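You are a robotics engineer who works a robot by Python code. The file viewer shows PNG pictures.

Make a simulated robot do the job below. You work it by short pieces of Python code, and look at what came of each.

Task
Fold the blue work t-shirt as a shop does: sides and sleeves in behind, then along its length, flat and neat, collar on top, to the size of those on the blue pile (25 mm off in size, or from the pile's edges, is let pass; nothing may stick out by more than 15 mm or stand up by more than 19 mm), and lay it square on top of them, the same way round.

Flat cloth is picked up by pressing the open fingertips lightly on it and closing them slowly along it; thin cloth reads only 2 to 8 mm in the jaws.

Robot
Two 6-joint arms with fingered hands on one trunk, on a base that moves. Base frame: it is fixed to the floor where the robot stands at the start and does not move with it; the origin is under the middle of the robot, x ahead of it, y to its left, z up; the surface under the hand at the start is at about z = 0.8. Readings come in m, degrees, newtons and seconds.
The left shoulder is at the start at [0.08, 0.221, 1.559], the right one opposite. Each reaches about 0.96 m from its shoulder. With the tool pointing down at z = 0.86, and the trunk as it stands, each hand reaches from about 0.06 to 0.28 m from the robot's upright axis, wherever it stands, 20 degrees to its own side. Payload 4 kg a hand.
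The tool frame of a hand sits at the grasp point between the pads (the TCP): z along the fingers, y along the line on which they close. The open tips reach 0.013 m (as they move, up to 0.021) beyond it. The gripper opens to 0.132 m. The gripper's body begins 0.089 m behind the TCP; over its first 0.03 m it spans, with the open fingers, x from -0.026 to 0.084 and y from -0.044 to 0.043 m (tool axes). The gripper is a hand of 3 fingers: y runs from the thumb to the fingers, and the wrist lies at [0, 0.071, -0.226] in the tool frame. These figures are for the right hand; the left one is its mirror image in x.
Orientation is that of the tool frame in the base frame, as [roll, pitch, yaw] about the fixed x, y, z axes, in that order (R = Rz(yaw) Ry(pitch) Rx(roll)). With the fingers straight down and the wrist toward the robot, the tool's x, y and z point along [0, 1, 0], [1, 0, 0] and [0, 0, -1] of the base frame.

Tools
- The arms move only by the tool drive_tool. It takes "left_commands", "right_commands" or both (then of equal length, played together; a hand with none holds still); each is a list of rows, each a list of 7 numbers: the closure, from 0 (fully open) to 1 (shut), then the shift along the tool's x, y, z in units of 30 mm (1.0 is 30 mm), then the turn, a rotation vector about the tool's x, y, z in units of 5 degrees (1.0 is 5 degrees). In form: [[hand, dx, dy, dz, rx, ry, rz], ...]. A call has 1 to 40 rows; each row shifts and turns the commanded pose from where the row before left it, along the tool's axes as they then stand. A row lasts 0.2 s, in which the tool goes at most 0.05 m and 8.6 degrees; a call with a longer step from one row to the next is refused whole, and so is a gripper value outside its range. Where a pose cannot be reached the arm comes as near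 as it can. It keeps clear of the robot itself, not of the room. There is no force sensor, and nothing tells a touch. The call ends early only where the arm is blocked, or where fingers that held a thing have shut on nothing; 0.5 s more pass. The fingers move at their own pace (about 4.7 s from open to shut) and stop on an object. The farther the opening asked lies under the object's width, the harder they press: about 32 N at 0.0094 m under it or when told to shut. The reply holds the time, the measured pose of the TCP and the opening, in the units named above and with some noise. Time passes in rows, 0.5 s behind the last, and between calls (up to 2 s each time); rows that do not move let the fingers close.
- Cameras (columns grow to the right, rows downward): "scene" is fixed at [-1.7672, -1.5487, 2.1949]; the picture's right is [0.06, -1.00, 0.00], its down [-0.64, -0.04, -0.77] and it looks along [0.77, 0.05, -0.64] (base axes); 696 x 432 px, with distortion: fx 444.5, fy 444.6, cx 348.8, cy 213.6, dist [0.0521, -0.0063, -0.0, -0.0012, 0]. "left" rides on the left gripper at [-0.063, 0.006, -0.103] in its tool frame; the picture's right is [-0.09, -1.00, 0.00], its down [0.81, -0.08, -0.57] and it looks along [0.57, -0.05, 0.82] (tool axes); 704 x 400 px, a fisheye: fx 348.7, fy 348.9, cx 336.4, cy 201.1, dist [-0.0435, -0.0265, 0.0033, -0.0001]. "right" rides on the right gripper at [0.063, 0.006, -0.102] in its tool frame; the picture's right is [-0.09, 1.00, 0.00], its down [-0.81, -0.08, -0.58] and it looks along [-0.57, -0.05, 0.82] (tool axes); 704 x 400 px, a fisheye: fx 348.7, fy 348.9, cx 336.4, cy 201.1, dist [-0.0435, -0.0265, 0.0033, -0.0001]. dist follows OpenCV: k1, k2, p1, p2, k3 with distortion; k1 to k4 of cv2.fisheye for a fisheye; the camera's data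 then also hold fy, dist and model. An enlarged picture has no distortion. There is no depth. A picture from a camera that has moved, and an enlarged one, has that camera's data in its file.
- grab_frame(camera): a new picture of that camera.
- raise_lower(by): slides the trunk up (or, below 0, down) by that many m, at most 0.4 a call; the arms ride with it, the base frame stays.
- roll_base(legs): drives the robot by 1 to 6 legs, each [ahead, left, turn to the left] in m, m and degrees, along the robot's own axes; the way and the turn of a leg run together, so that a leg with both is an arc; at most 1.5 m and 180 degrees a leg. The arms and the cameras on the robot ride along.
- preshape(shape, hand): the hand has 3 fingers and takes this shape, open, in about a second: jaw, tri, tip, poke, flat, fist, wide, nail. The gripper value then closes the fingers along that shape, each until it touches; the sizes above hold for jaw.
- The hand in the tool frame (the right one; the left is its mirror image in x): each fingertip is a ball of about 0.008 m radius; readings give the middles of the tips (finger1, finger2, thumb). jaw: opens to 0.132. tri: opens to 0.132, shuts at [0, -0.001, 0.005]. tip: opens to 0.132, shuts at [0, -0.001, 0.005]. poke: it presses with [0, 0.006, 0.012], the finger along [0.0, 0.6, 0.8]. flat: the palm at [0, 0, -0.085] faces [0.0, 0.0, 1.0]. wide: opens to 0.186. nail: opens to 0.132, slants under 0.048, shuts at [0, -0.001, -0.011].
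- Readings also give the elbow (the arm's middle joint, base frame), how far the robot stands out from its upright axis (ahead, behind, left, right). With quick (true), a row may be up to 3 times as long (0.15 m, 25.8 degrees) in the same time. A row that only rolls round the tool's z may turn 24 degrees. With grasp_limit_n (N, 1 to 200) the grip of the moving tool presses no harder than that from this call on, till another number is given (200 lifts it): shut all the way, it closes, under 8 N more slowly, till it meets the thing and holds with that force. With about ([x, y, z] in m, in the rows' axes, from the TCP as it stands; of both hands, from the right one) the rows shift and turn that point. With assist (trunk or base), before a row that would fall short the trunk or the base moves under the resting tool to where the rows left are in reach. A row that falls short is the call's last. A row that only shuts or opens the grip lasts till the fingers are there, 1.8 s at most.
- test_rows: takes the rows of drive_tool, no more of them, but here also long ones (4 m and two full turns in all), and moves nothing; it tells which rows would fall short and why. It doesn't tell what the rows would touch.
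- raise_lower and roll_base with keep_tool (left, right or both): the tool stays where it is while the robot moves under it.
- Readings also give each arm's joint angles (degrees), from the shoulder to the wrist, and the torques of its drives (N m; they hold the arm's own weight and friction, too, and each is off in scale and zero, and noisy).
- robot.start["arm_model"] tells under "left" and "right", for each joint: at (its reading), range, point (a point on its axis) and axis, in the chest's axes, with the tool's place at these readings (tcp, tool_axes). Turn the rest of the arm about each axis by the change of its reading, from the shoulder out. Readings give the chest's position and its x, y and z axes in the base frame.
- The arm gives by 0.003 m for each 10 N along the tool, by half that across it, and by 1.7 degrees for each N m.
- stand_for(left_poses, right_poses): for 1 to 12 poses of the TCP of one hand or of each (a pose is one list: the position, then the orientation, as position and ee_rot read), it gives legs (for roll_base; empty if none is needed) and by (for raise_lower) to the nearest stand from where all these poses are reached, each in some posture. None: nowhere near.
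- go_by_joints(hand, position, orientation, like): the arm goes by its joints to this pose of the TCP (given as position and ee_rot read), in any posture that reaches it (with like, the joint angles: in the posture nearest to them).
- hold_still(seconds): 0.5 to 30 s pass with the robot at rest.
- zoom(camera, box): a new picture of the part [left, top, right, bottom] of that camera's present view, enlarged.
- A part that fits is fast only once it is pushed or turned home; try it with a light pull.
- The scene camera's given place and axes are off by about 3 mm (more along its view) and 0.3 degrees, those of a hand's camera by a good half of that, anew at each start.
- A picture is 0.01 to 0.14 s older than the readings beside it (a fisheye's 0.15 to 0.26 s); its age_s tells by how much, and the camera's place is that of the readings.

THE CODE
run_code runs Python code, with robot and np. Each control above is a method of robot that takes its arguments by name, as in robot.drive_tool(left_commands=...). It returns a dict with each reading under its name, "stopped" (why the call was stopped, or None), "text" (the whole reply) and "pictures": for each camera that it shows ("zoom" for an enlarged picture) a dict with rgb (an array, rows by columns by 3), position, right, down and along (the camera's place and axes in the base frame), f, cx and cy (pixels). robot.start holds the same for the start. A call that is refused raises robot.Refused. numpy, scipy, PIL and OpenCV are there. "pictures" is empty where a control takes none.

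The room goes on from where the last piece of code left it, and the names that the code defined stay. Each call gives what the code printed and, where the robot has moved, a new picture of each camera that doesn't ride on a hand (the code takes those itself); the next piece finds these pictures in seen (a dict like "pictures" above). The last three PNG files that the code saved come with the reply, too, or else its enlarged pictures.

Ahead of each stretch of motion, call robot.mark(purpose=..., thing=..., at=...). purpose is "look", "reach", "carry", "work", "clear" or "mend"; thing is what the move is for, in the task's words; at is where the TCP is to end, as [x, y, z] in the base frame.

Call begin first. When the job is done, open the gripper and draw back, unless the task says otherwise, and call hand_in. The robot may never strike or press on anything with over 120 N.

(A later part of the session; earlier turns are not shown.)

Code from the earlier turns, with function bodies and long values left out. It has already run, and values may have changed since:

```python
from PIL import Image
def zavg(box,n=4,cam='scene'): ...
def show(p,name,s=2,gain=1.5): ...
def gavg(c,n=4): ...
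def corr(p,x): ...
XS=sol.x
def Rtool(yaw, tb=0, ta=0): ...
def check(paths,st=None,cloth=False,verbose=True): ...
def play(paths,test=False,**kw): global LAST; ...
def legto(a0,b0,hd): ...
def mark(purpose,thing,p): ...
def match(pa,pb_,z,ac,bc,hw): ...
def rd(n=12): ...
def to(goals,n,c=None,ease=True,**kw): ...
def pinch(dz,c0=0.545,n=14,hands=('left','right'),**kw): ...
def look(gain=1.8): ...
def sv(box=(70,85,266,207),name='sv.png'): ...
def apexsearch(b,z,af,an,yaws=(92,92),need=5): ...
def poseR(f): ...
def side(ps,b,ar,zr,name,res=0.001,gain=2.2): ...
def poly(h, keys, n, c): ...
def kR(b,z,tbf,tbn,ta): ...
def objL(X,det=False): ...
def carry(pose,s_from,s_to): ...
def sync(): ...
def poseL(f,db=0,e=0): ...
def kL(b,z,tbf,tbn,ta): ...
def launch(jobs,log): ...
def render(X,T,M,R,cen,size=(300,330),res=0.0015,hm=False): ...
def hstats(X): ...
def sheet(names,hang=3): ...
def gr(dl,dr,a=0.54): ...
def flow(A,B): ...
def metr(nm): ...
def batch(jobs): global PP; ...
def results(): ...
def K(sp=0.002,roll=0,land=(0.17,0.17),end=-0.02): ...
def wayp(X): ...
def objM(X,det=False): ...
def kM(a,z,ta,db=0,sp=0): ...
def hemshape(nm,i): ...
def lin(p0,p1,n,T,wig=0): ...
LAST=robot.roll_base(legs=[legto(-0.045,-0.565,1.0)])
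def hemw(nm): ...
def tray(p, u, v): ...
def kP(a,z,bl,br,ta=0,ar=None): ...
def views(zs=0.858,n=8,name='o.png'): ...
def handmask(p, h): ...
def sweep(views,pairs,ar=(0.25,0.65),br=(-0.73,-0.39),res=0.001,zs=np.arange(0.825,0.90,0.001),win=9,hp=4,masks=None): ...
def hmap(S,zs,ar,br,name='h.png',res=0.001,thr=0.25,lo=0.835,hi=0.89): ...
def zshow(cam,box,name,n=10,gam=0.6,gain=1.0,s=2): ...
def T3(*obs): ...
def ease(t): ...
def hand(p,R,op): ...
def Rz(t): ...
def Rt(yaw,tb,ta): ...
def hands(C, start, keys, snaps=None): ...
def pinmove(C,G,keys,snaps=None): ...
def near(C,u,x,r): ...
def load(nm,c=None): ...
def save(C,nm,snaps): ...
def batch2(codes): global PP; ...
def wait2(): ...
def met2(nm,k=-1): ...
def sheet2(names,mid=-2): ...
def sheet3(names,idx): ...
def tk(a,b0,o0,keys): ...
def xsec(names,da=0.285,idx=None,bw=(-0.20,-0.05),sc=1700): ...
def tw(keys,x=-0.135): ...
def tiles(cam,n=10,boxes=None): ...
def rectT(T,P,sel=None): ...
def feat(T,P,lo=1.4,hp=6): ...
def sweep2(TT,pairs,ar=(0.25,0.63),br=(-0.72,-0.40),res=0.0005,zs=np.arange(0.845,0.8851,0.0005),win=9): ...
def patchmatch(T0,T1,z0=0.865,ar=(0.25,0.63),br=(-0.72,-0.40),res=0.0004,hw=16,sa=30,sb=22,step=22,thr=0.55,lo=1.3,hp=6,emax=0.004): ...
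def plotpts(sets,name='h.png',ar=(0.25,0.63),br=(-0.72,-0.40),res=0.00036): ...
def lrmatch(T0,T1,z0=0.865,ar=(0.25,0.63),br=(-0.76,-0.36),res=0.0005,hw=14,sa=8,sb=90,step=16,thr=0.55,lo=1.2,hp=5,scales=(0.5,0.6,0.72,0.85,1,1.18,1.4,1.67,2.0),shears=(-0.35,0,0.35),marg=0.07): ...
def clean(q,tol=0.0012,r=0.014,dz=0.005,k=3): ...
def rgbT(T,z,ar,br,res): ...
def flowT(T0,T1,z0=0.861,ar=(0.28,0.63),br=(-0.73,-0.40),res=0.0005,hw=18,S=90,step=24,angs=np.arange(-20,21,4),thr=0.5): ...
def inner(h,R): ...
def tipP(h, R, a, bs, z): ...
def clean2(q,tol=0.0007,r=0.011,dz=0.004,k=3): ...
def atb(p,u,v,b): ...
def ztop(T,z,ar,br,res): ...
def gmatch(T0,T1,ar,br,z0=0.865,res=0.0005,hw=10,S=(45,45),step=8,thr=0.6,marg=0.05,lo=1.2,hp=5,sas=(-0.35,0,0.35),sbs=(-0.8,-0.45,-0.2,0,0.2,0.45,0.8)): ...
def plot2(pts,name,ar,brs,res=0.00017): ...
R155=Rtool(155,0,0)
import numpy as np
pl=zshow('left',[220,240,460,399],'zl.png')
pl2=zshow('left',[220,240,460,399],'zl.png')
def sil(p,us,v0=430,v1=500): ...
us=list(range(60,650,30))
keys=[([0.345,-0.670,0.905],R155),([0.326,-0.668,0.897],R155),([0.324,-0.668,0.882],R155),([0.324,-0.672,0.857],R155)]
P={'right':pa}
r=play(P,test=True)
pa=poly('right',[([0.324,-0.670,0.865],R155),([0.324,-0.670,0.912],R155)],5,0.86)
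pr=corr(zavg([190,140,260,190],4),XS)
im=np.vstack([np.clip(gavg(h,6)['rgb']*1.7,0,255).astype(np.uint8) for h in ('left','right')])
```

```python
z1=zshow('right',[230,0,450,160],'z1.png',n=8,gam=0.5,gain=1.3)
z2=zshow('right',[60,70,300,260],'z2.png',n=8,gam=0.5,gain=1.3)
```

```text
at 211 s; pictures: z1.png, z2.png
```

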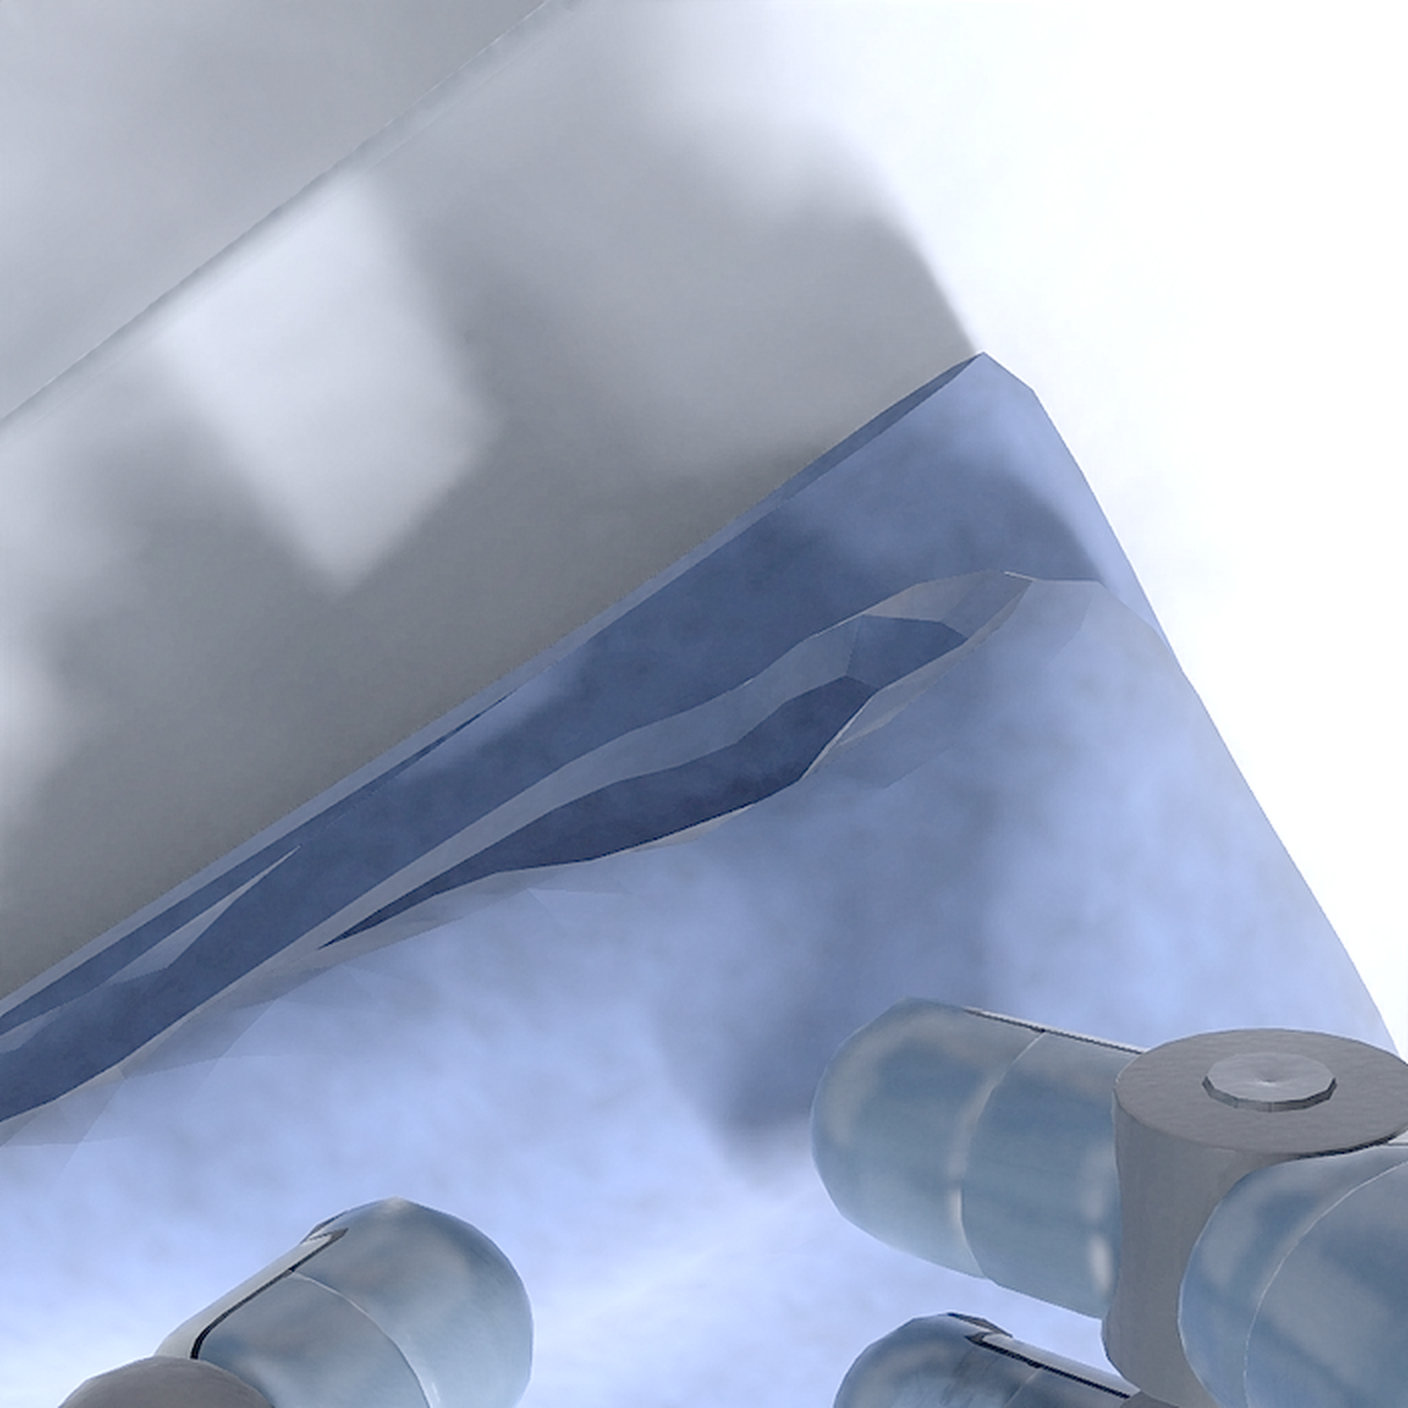

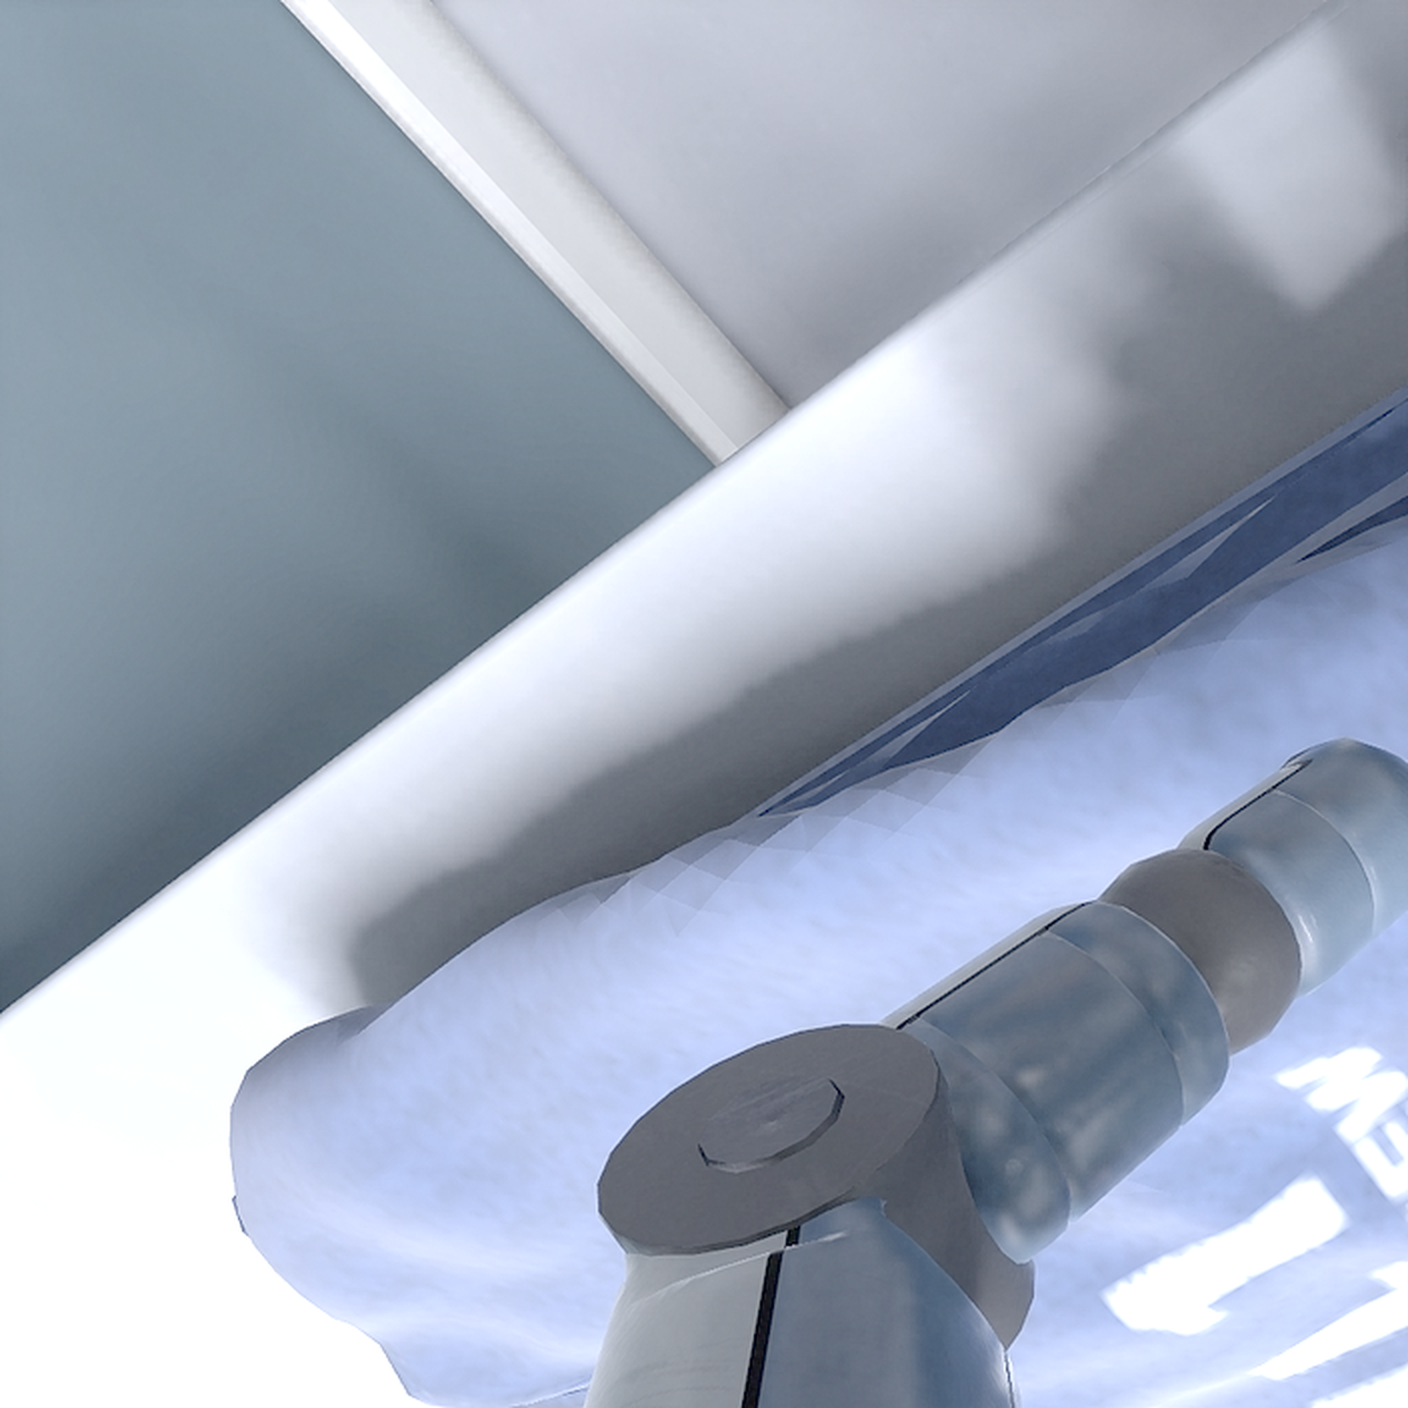

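```python
R205=Rtool(205,0,0)
PL=poly('left',[([0.360,-0.435,0.965],Rtool(188,0,0)),([0.300,-0.385,1.03],R205)],12,0.0)
PR=poly('right',[([0.322,-0.672,0.96],R155),([0.290,-0.735,1.03],R155)],12,0.0)
P={'left':PL,'right':PR}
m,G=check(P)
play(P,test=True)
print(LAST['text'][:1500])
```

```text
margin [19. 20. 22. 24. 26. 27. 24. 21. 19. 17. 15. 14.]
left jm [19. 20. 22. 24. 26. 28. 25. 22. 20. 18. 16. 15.] 
  q_end [ -20.  -25.    0.  132.  -27.  -77. -137.]
right jm [39. 37. 35. 32. 30. 27. 24. 21. 19. 17. 15. 14.] 
  q_end [ -23.  -28.    0.  133.  -30.  -78. -132.]
every row is in reach
left fingertips at the last pose, as now bent (base frame): [[0.173, -0.44, 1.025], [0.176, -0.464, 1.025], [0.209, -0.446, 1.026]]
right fingertips at the last pose, as now bent (base frame): [[0.071, -0.782, 1.025], [0.086, -0.764, 1.025], [0.106, -0.796, 1.026]]
time: 211.3
left_position: [0.2405, -0.519, 0.9185]
left_ee_rot: [-179.8, 0.1, -104.9]
left_opening: 0.019
left_shape: jaw
left_fingertips: [[-0.0124, 0.0173, 0.0043], [0.0123, 0.0178, 0.0045], [-0.0001, -0.0173, 0.0037]]
left_joint angles: [-20.9, -15.6, 0.0, 106.2, -16.0, -53.1, -154.9]
left_joint torques: [-0.33, 4.14, -0.77, 6.03, -0.58, 0.6, -0.07]
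left_elbow: [-0.111, -0.306, 1.179]
right_position: [0.1414, -0.7301, 0.9118]
right_ee_rot: [180.0, -0.2, -130.0]
right_opening: 0.0192
right_shape: jaw
right_fingertips: [[0.0117, 0.0163, 0.0047], [-0.0115, 0.0167, 0.0056], [0.0003, -0.0191, 0.0038]]
right_joint angles: [-33.1, -17.4, 0.0, 106.5, -36.1, -70.1, -114.0]
right_joint torques: [0.75, 2.53, 0.08, 7.42, -0.32, -0.06, -0.01]
right_elbow: [-0.236, -0.796, 1.181]
right joints allow a turn about the tool's z of: [70.0, -40.0]
trunk travel left (down, up): [-0.803, 0.037]
robot x, y, heading: [-0.1857, -0.5366, -13.9]
stands out: [0.47, 0.29, 0.31, 0.33]
chest position: [-0.1871, -0.5381, 1.5503]
chest axes: [[0.9709, -0.2394, -0.001], [0.2394, 0.9709, 0.0], [0.0009, -0.0002, 1.0]]
at 211 s; pictures: scene
```

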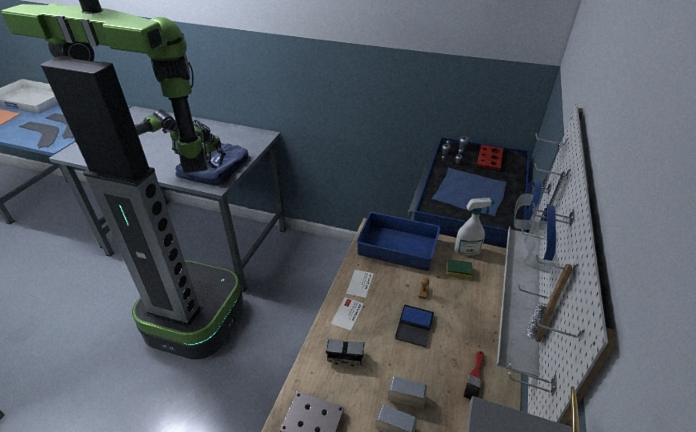

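```python
TL10=tiles('left',8); TR10=tiles('right',8)
q=lrmatch(TL10,TR10); print(len(q)); q=clean2(q)
plotpts([q]); print(np.percentile(q[:,2],[5,25,50,75,95,100]).round(4))
```

```text
244
inl 167 [-0.003   0.0011 -0.0023]
[0.8516 0.8566 0.8577 0.8592 0.8621 0.8639]
at 211 s; pictures: h.png
```

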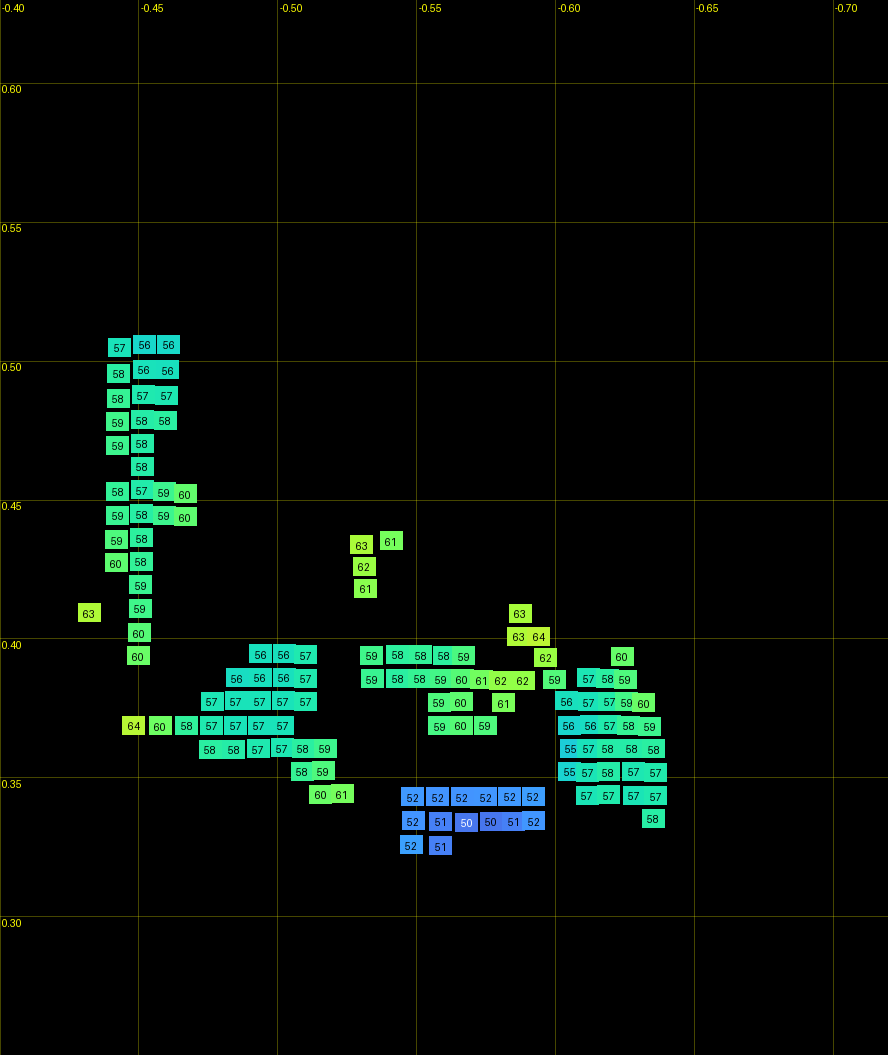

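```python
PL=poly('left',[([0.360,-0.435,0.965],Rtool(188,0,0)),([0.300,-0.385,1.03],R205)],15,0.0)
PR=poly('right',[([0.322,-0.672,0.96],R155),([0.290,-0.735,1.03],R155)],15,0.0)
P={'left':PL,'right':PR}
mark('clear','blue work t-shirt',[0.290,-0.735,1.03])
play(P)
V=views()
```

```text
t 214.9 stopped None stand [-0.041 -0.566  1.     1.55 ]
left [ 0.3006 -0.385   1.0307] err mm [ 0.6 -0.   0.7] deg [-0.4 -0.2  0. ] open 0.1318 tipz [1.0249 1.0258 1.0269] q [-19.4, -25.0, 0.0, 131.7, -26.7, -76.7, -137.3] tq [-1.11, 0.26, -1.1, 6.51, -0.79, 0.38, -0.07]
right [ 0.2895 -0.7336  1.0304] err mm [-0.5  1.4  0.4] deg [-0.1  0.  -0.1] open 0.1308 tipz [1.0259 1.025  1.0263] q [-23.5, -26.9, 0.0, 132.9, -30.0, -79.1, -131.8] tq [-0.51, -0.15, 0.67, 5.99, -0.53, 0.15, -0.03]
at 215 s; pictures: scene, o.png, hands.png, sv.png
```

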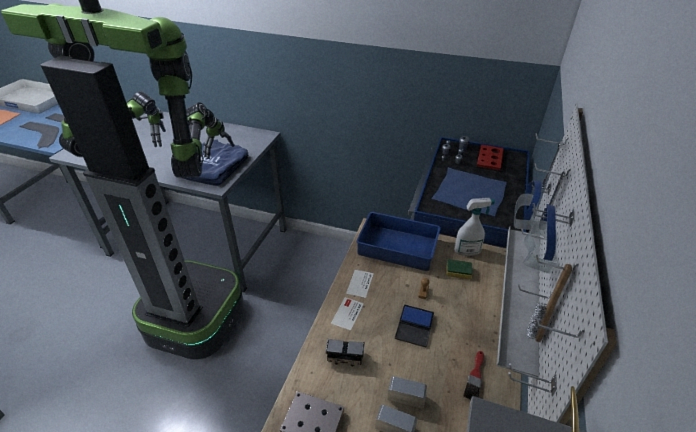

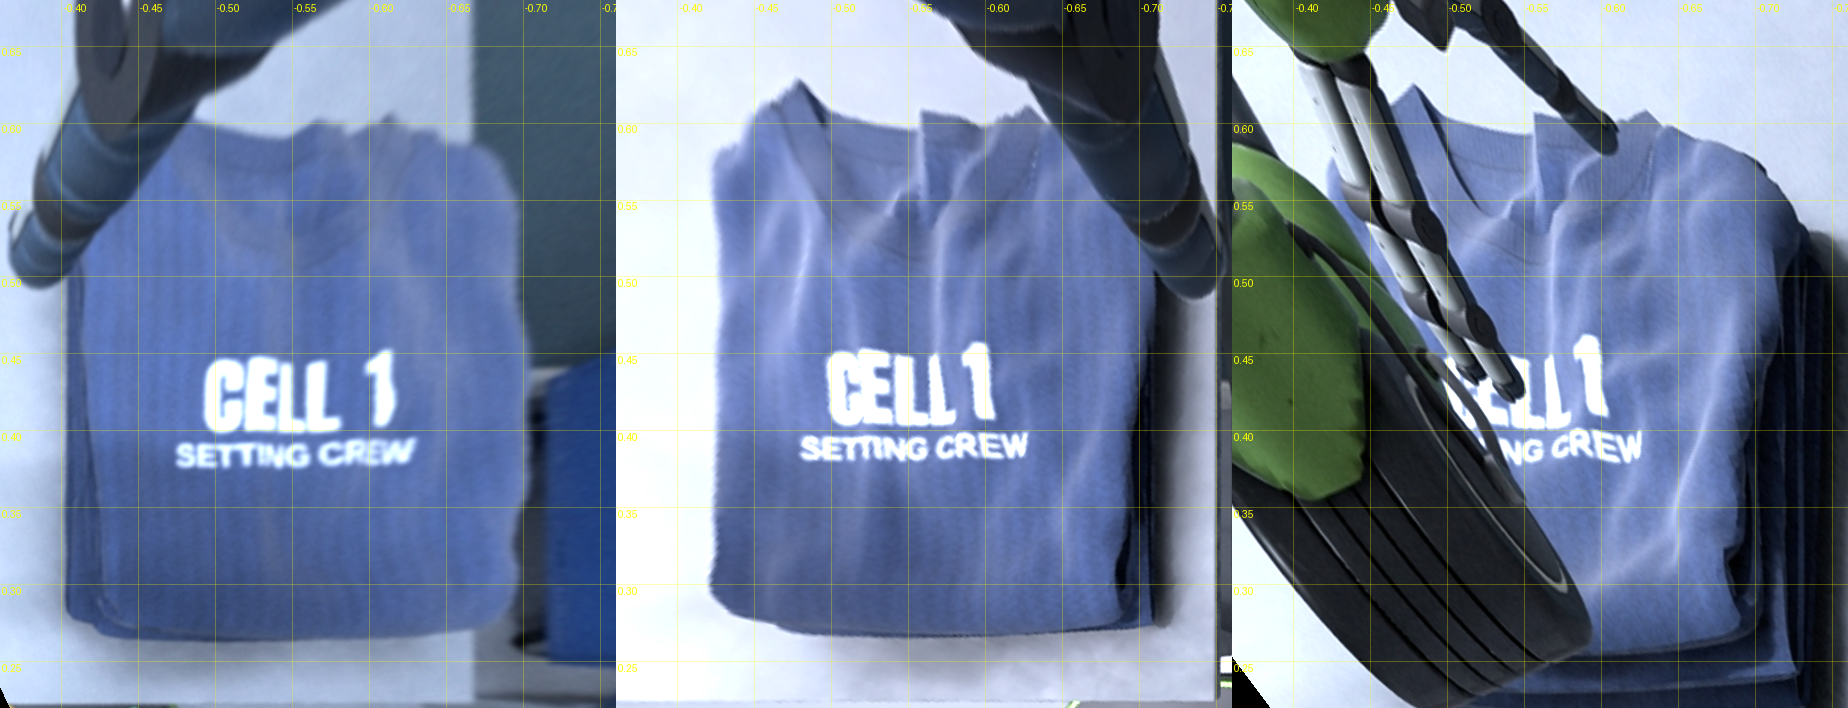

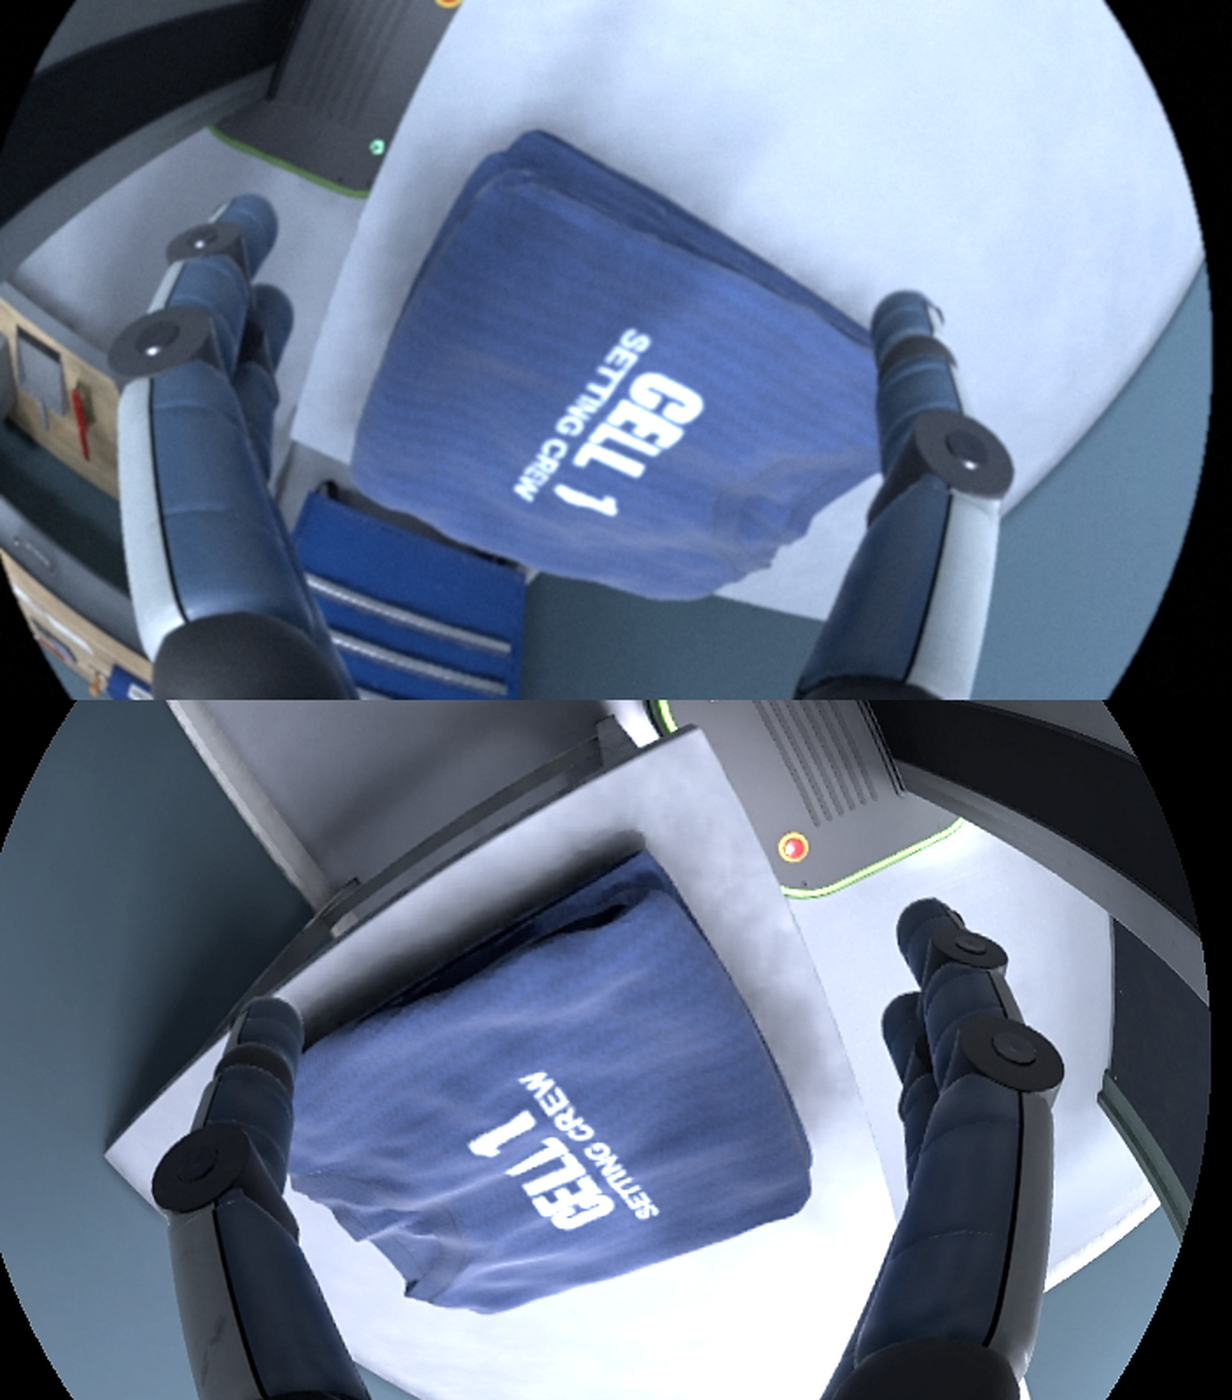

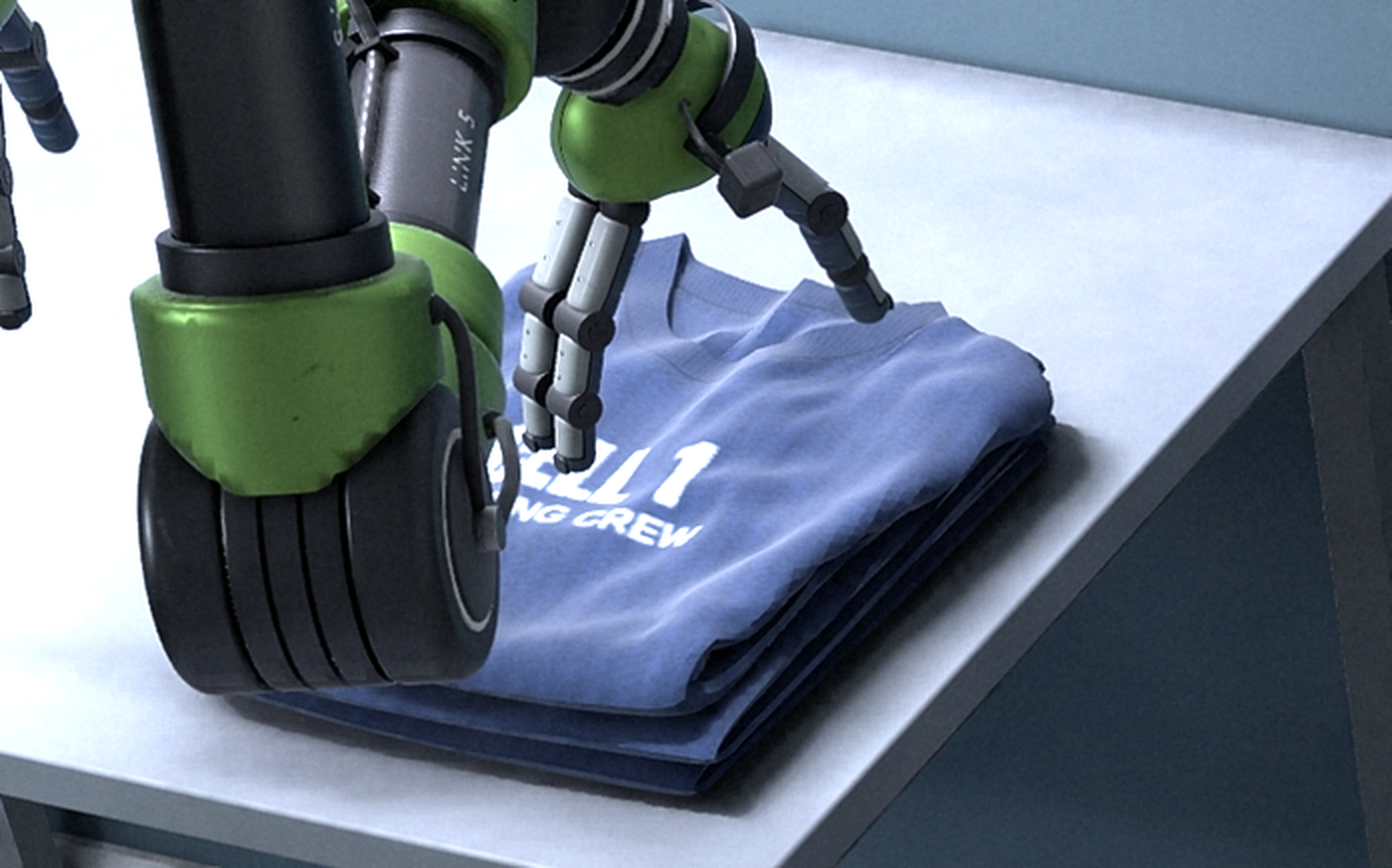

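```python
zr=zshow('right',[150,250,310,380],'z1.png',n=8,gam=0.7,gain=1.0)
zs_=corr(zavg([204,134,252,164],8),XS); show(zs_,'z2.png',2,1.8)
print(zr['rgb'].shape,zs_['rgb'].shape)
```

```text
(704, 704, 3) (434, 696, 3)
at 215 s; pictures: z1.png, z2.png
```

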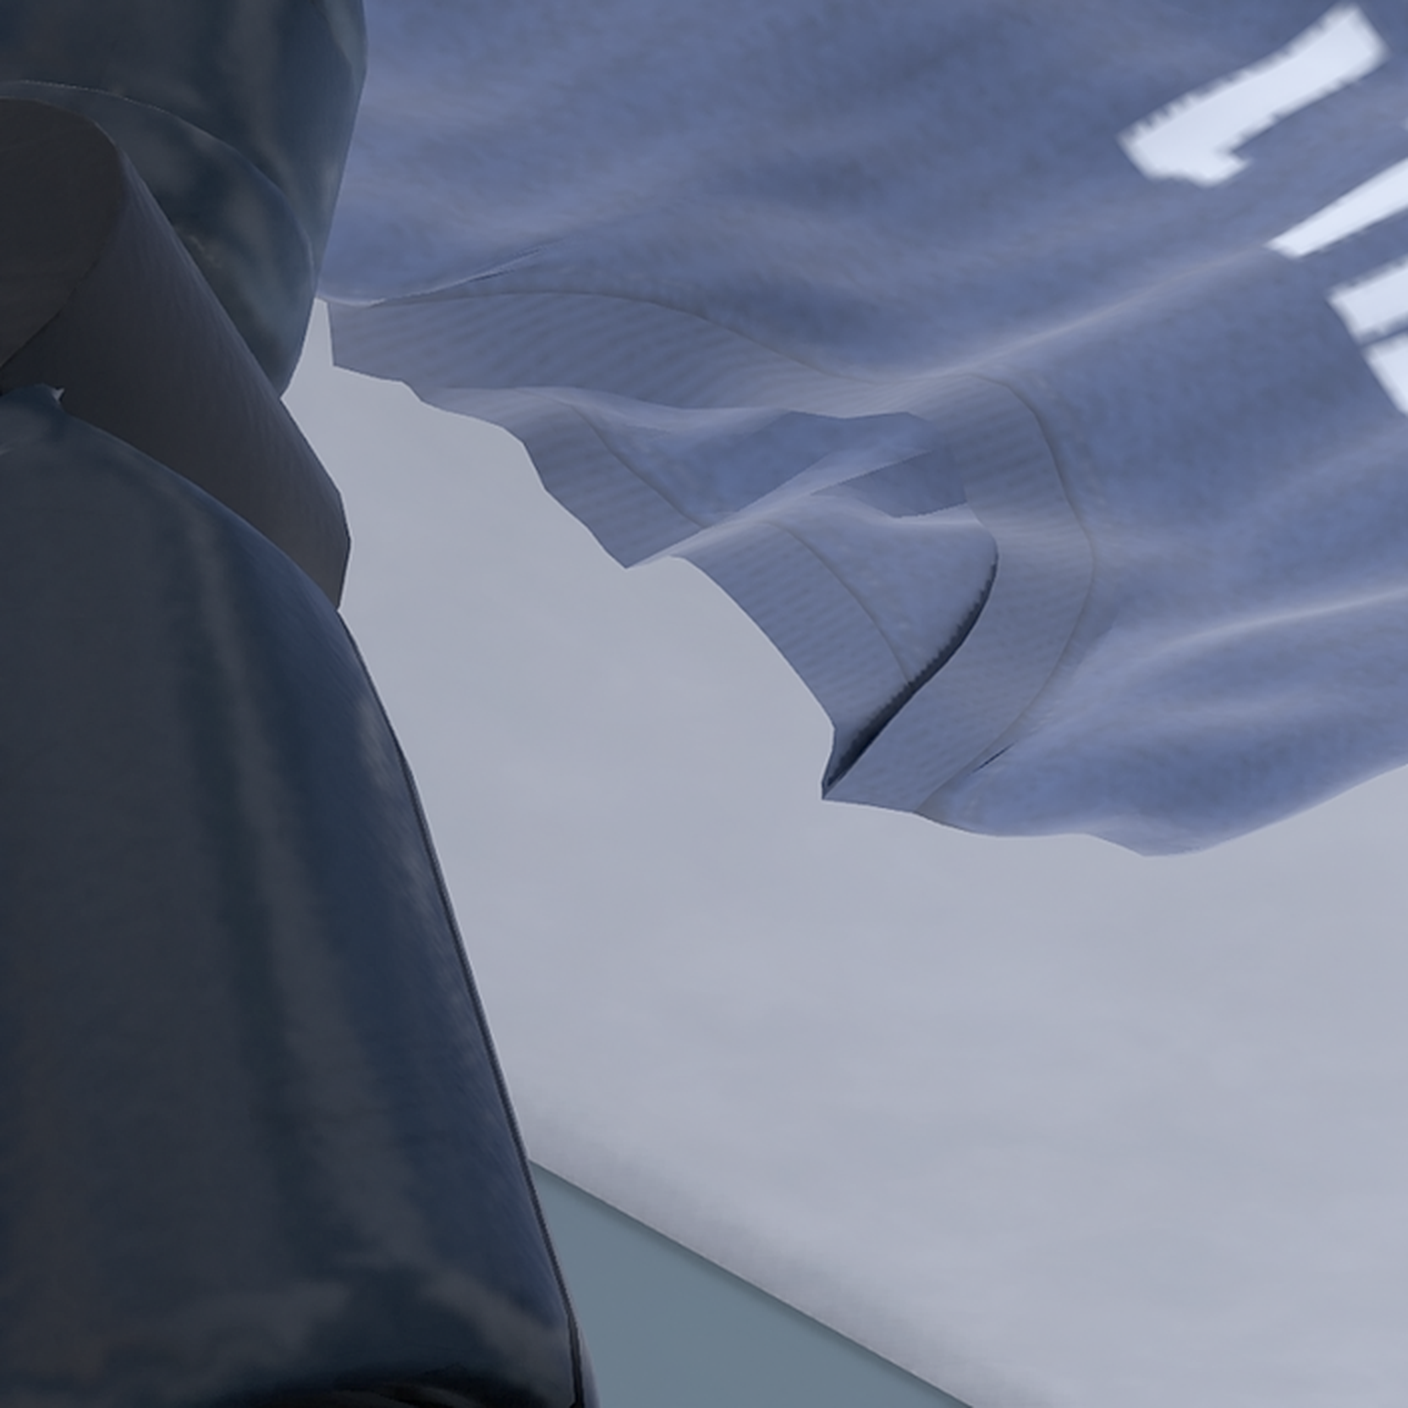

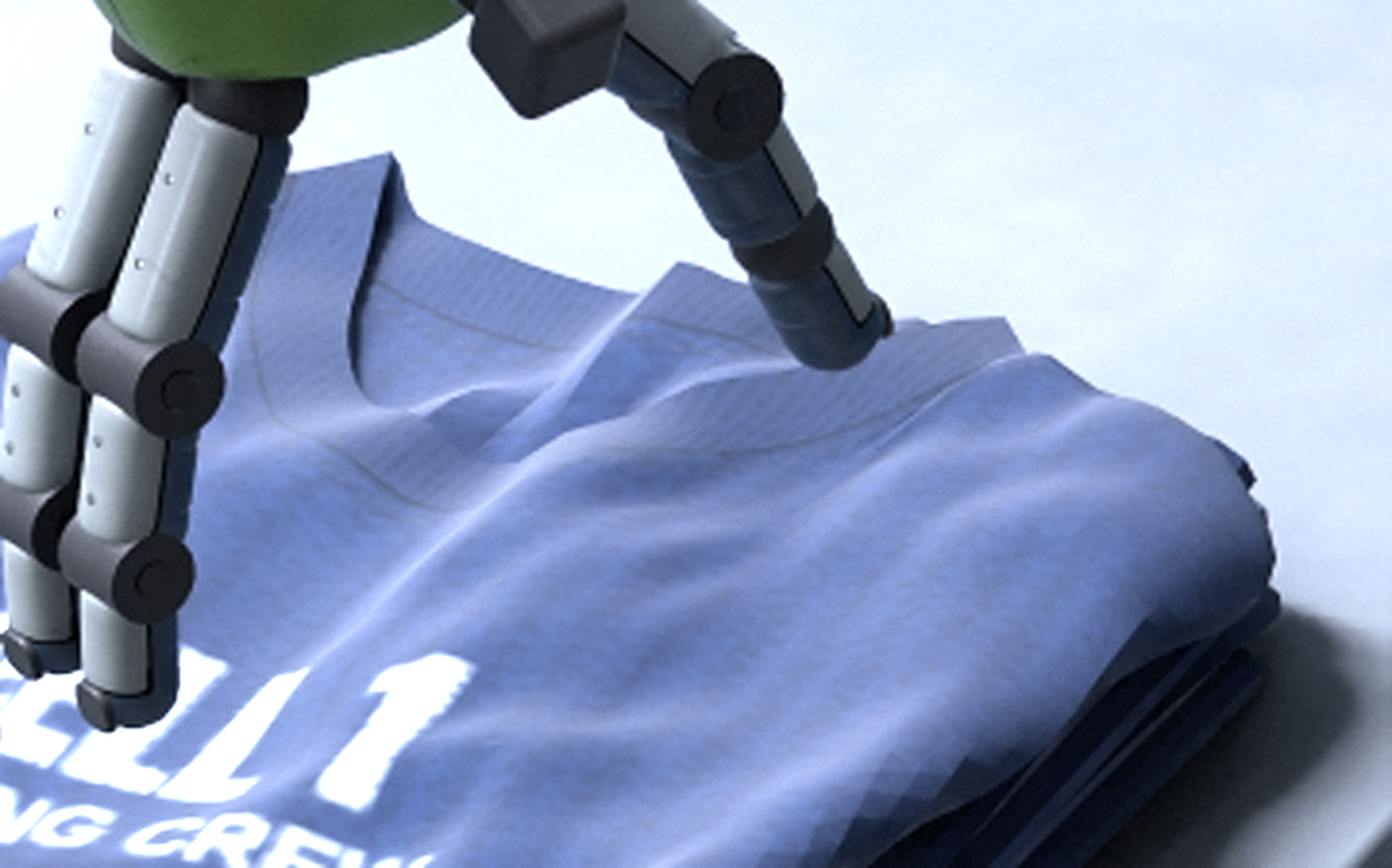

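Request:
hand_in()

```text
Handed in.
```

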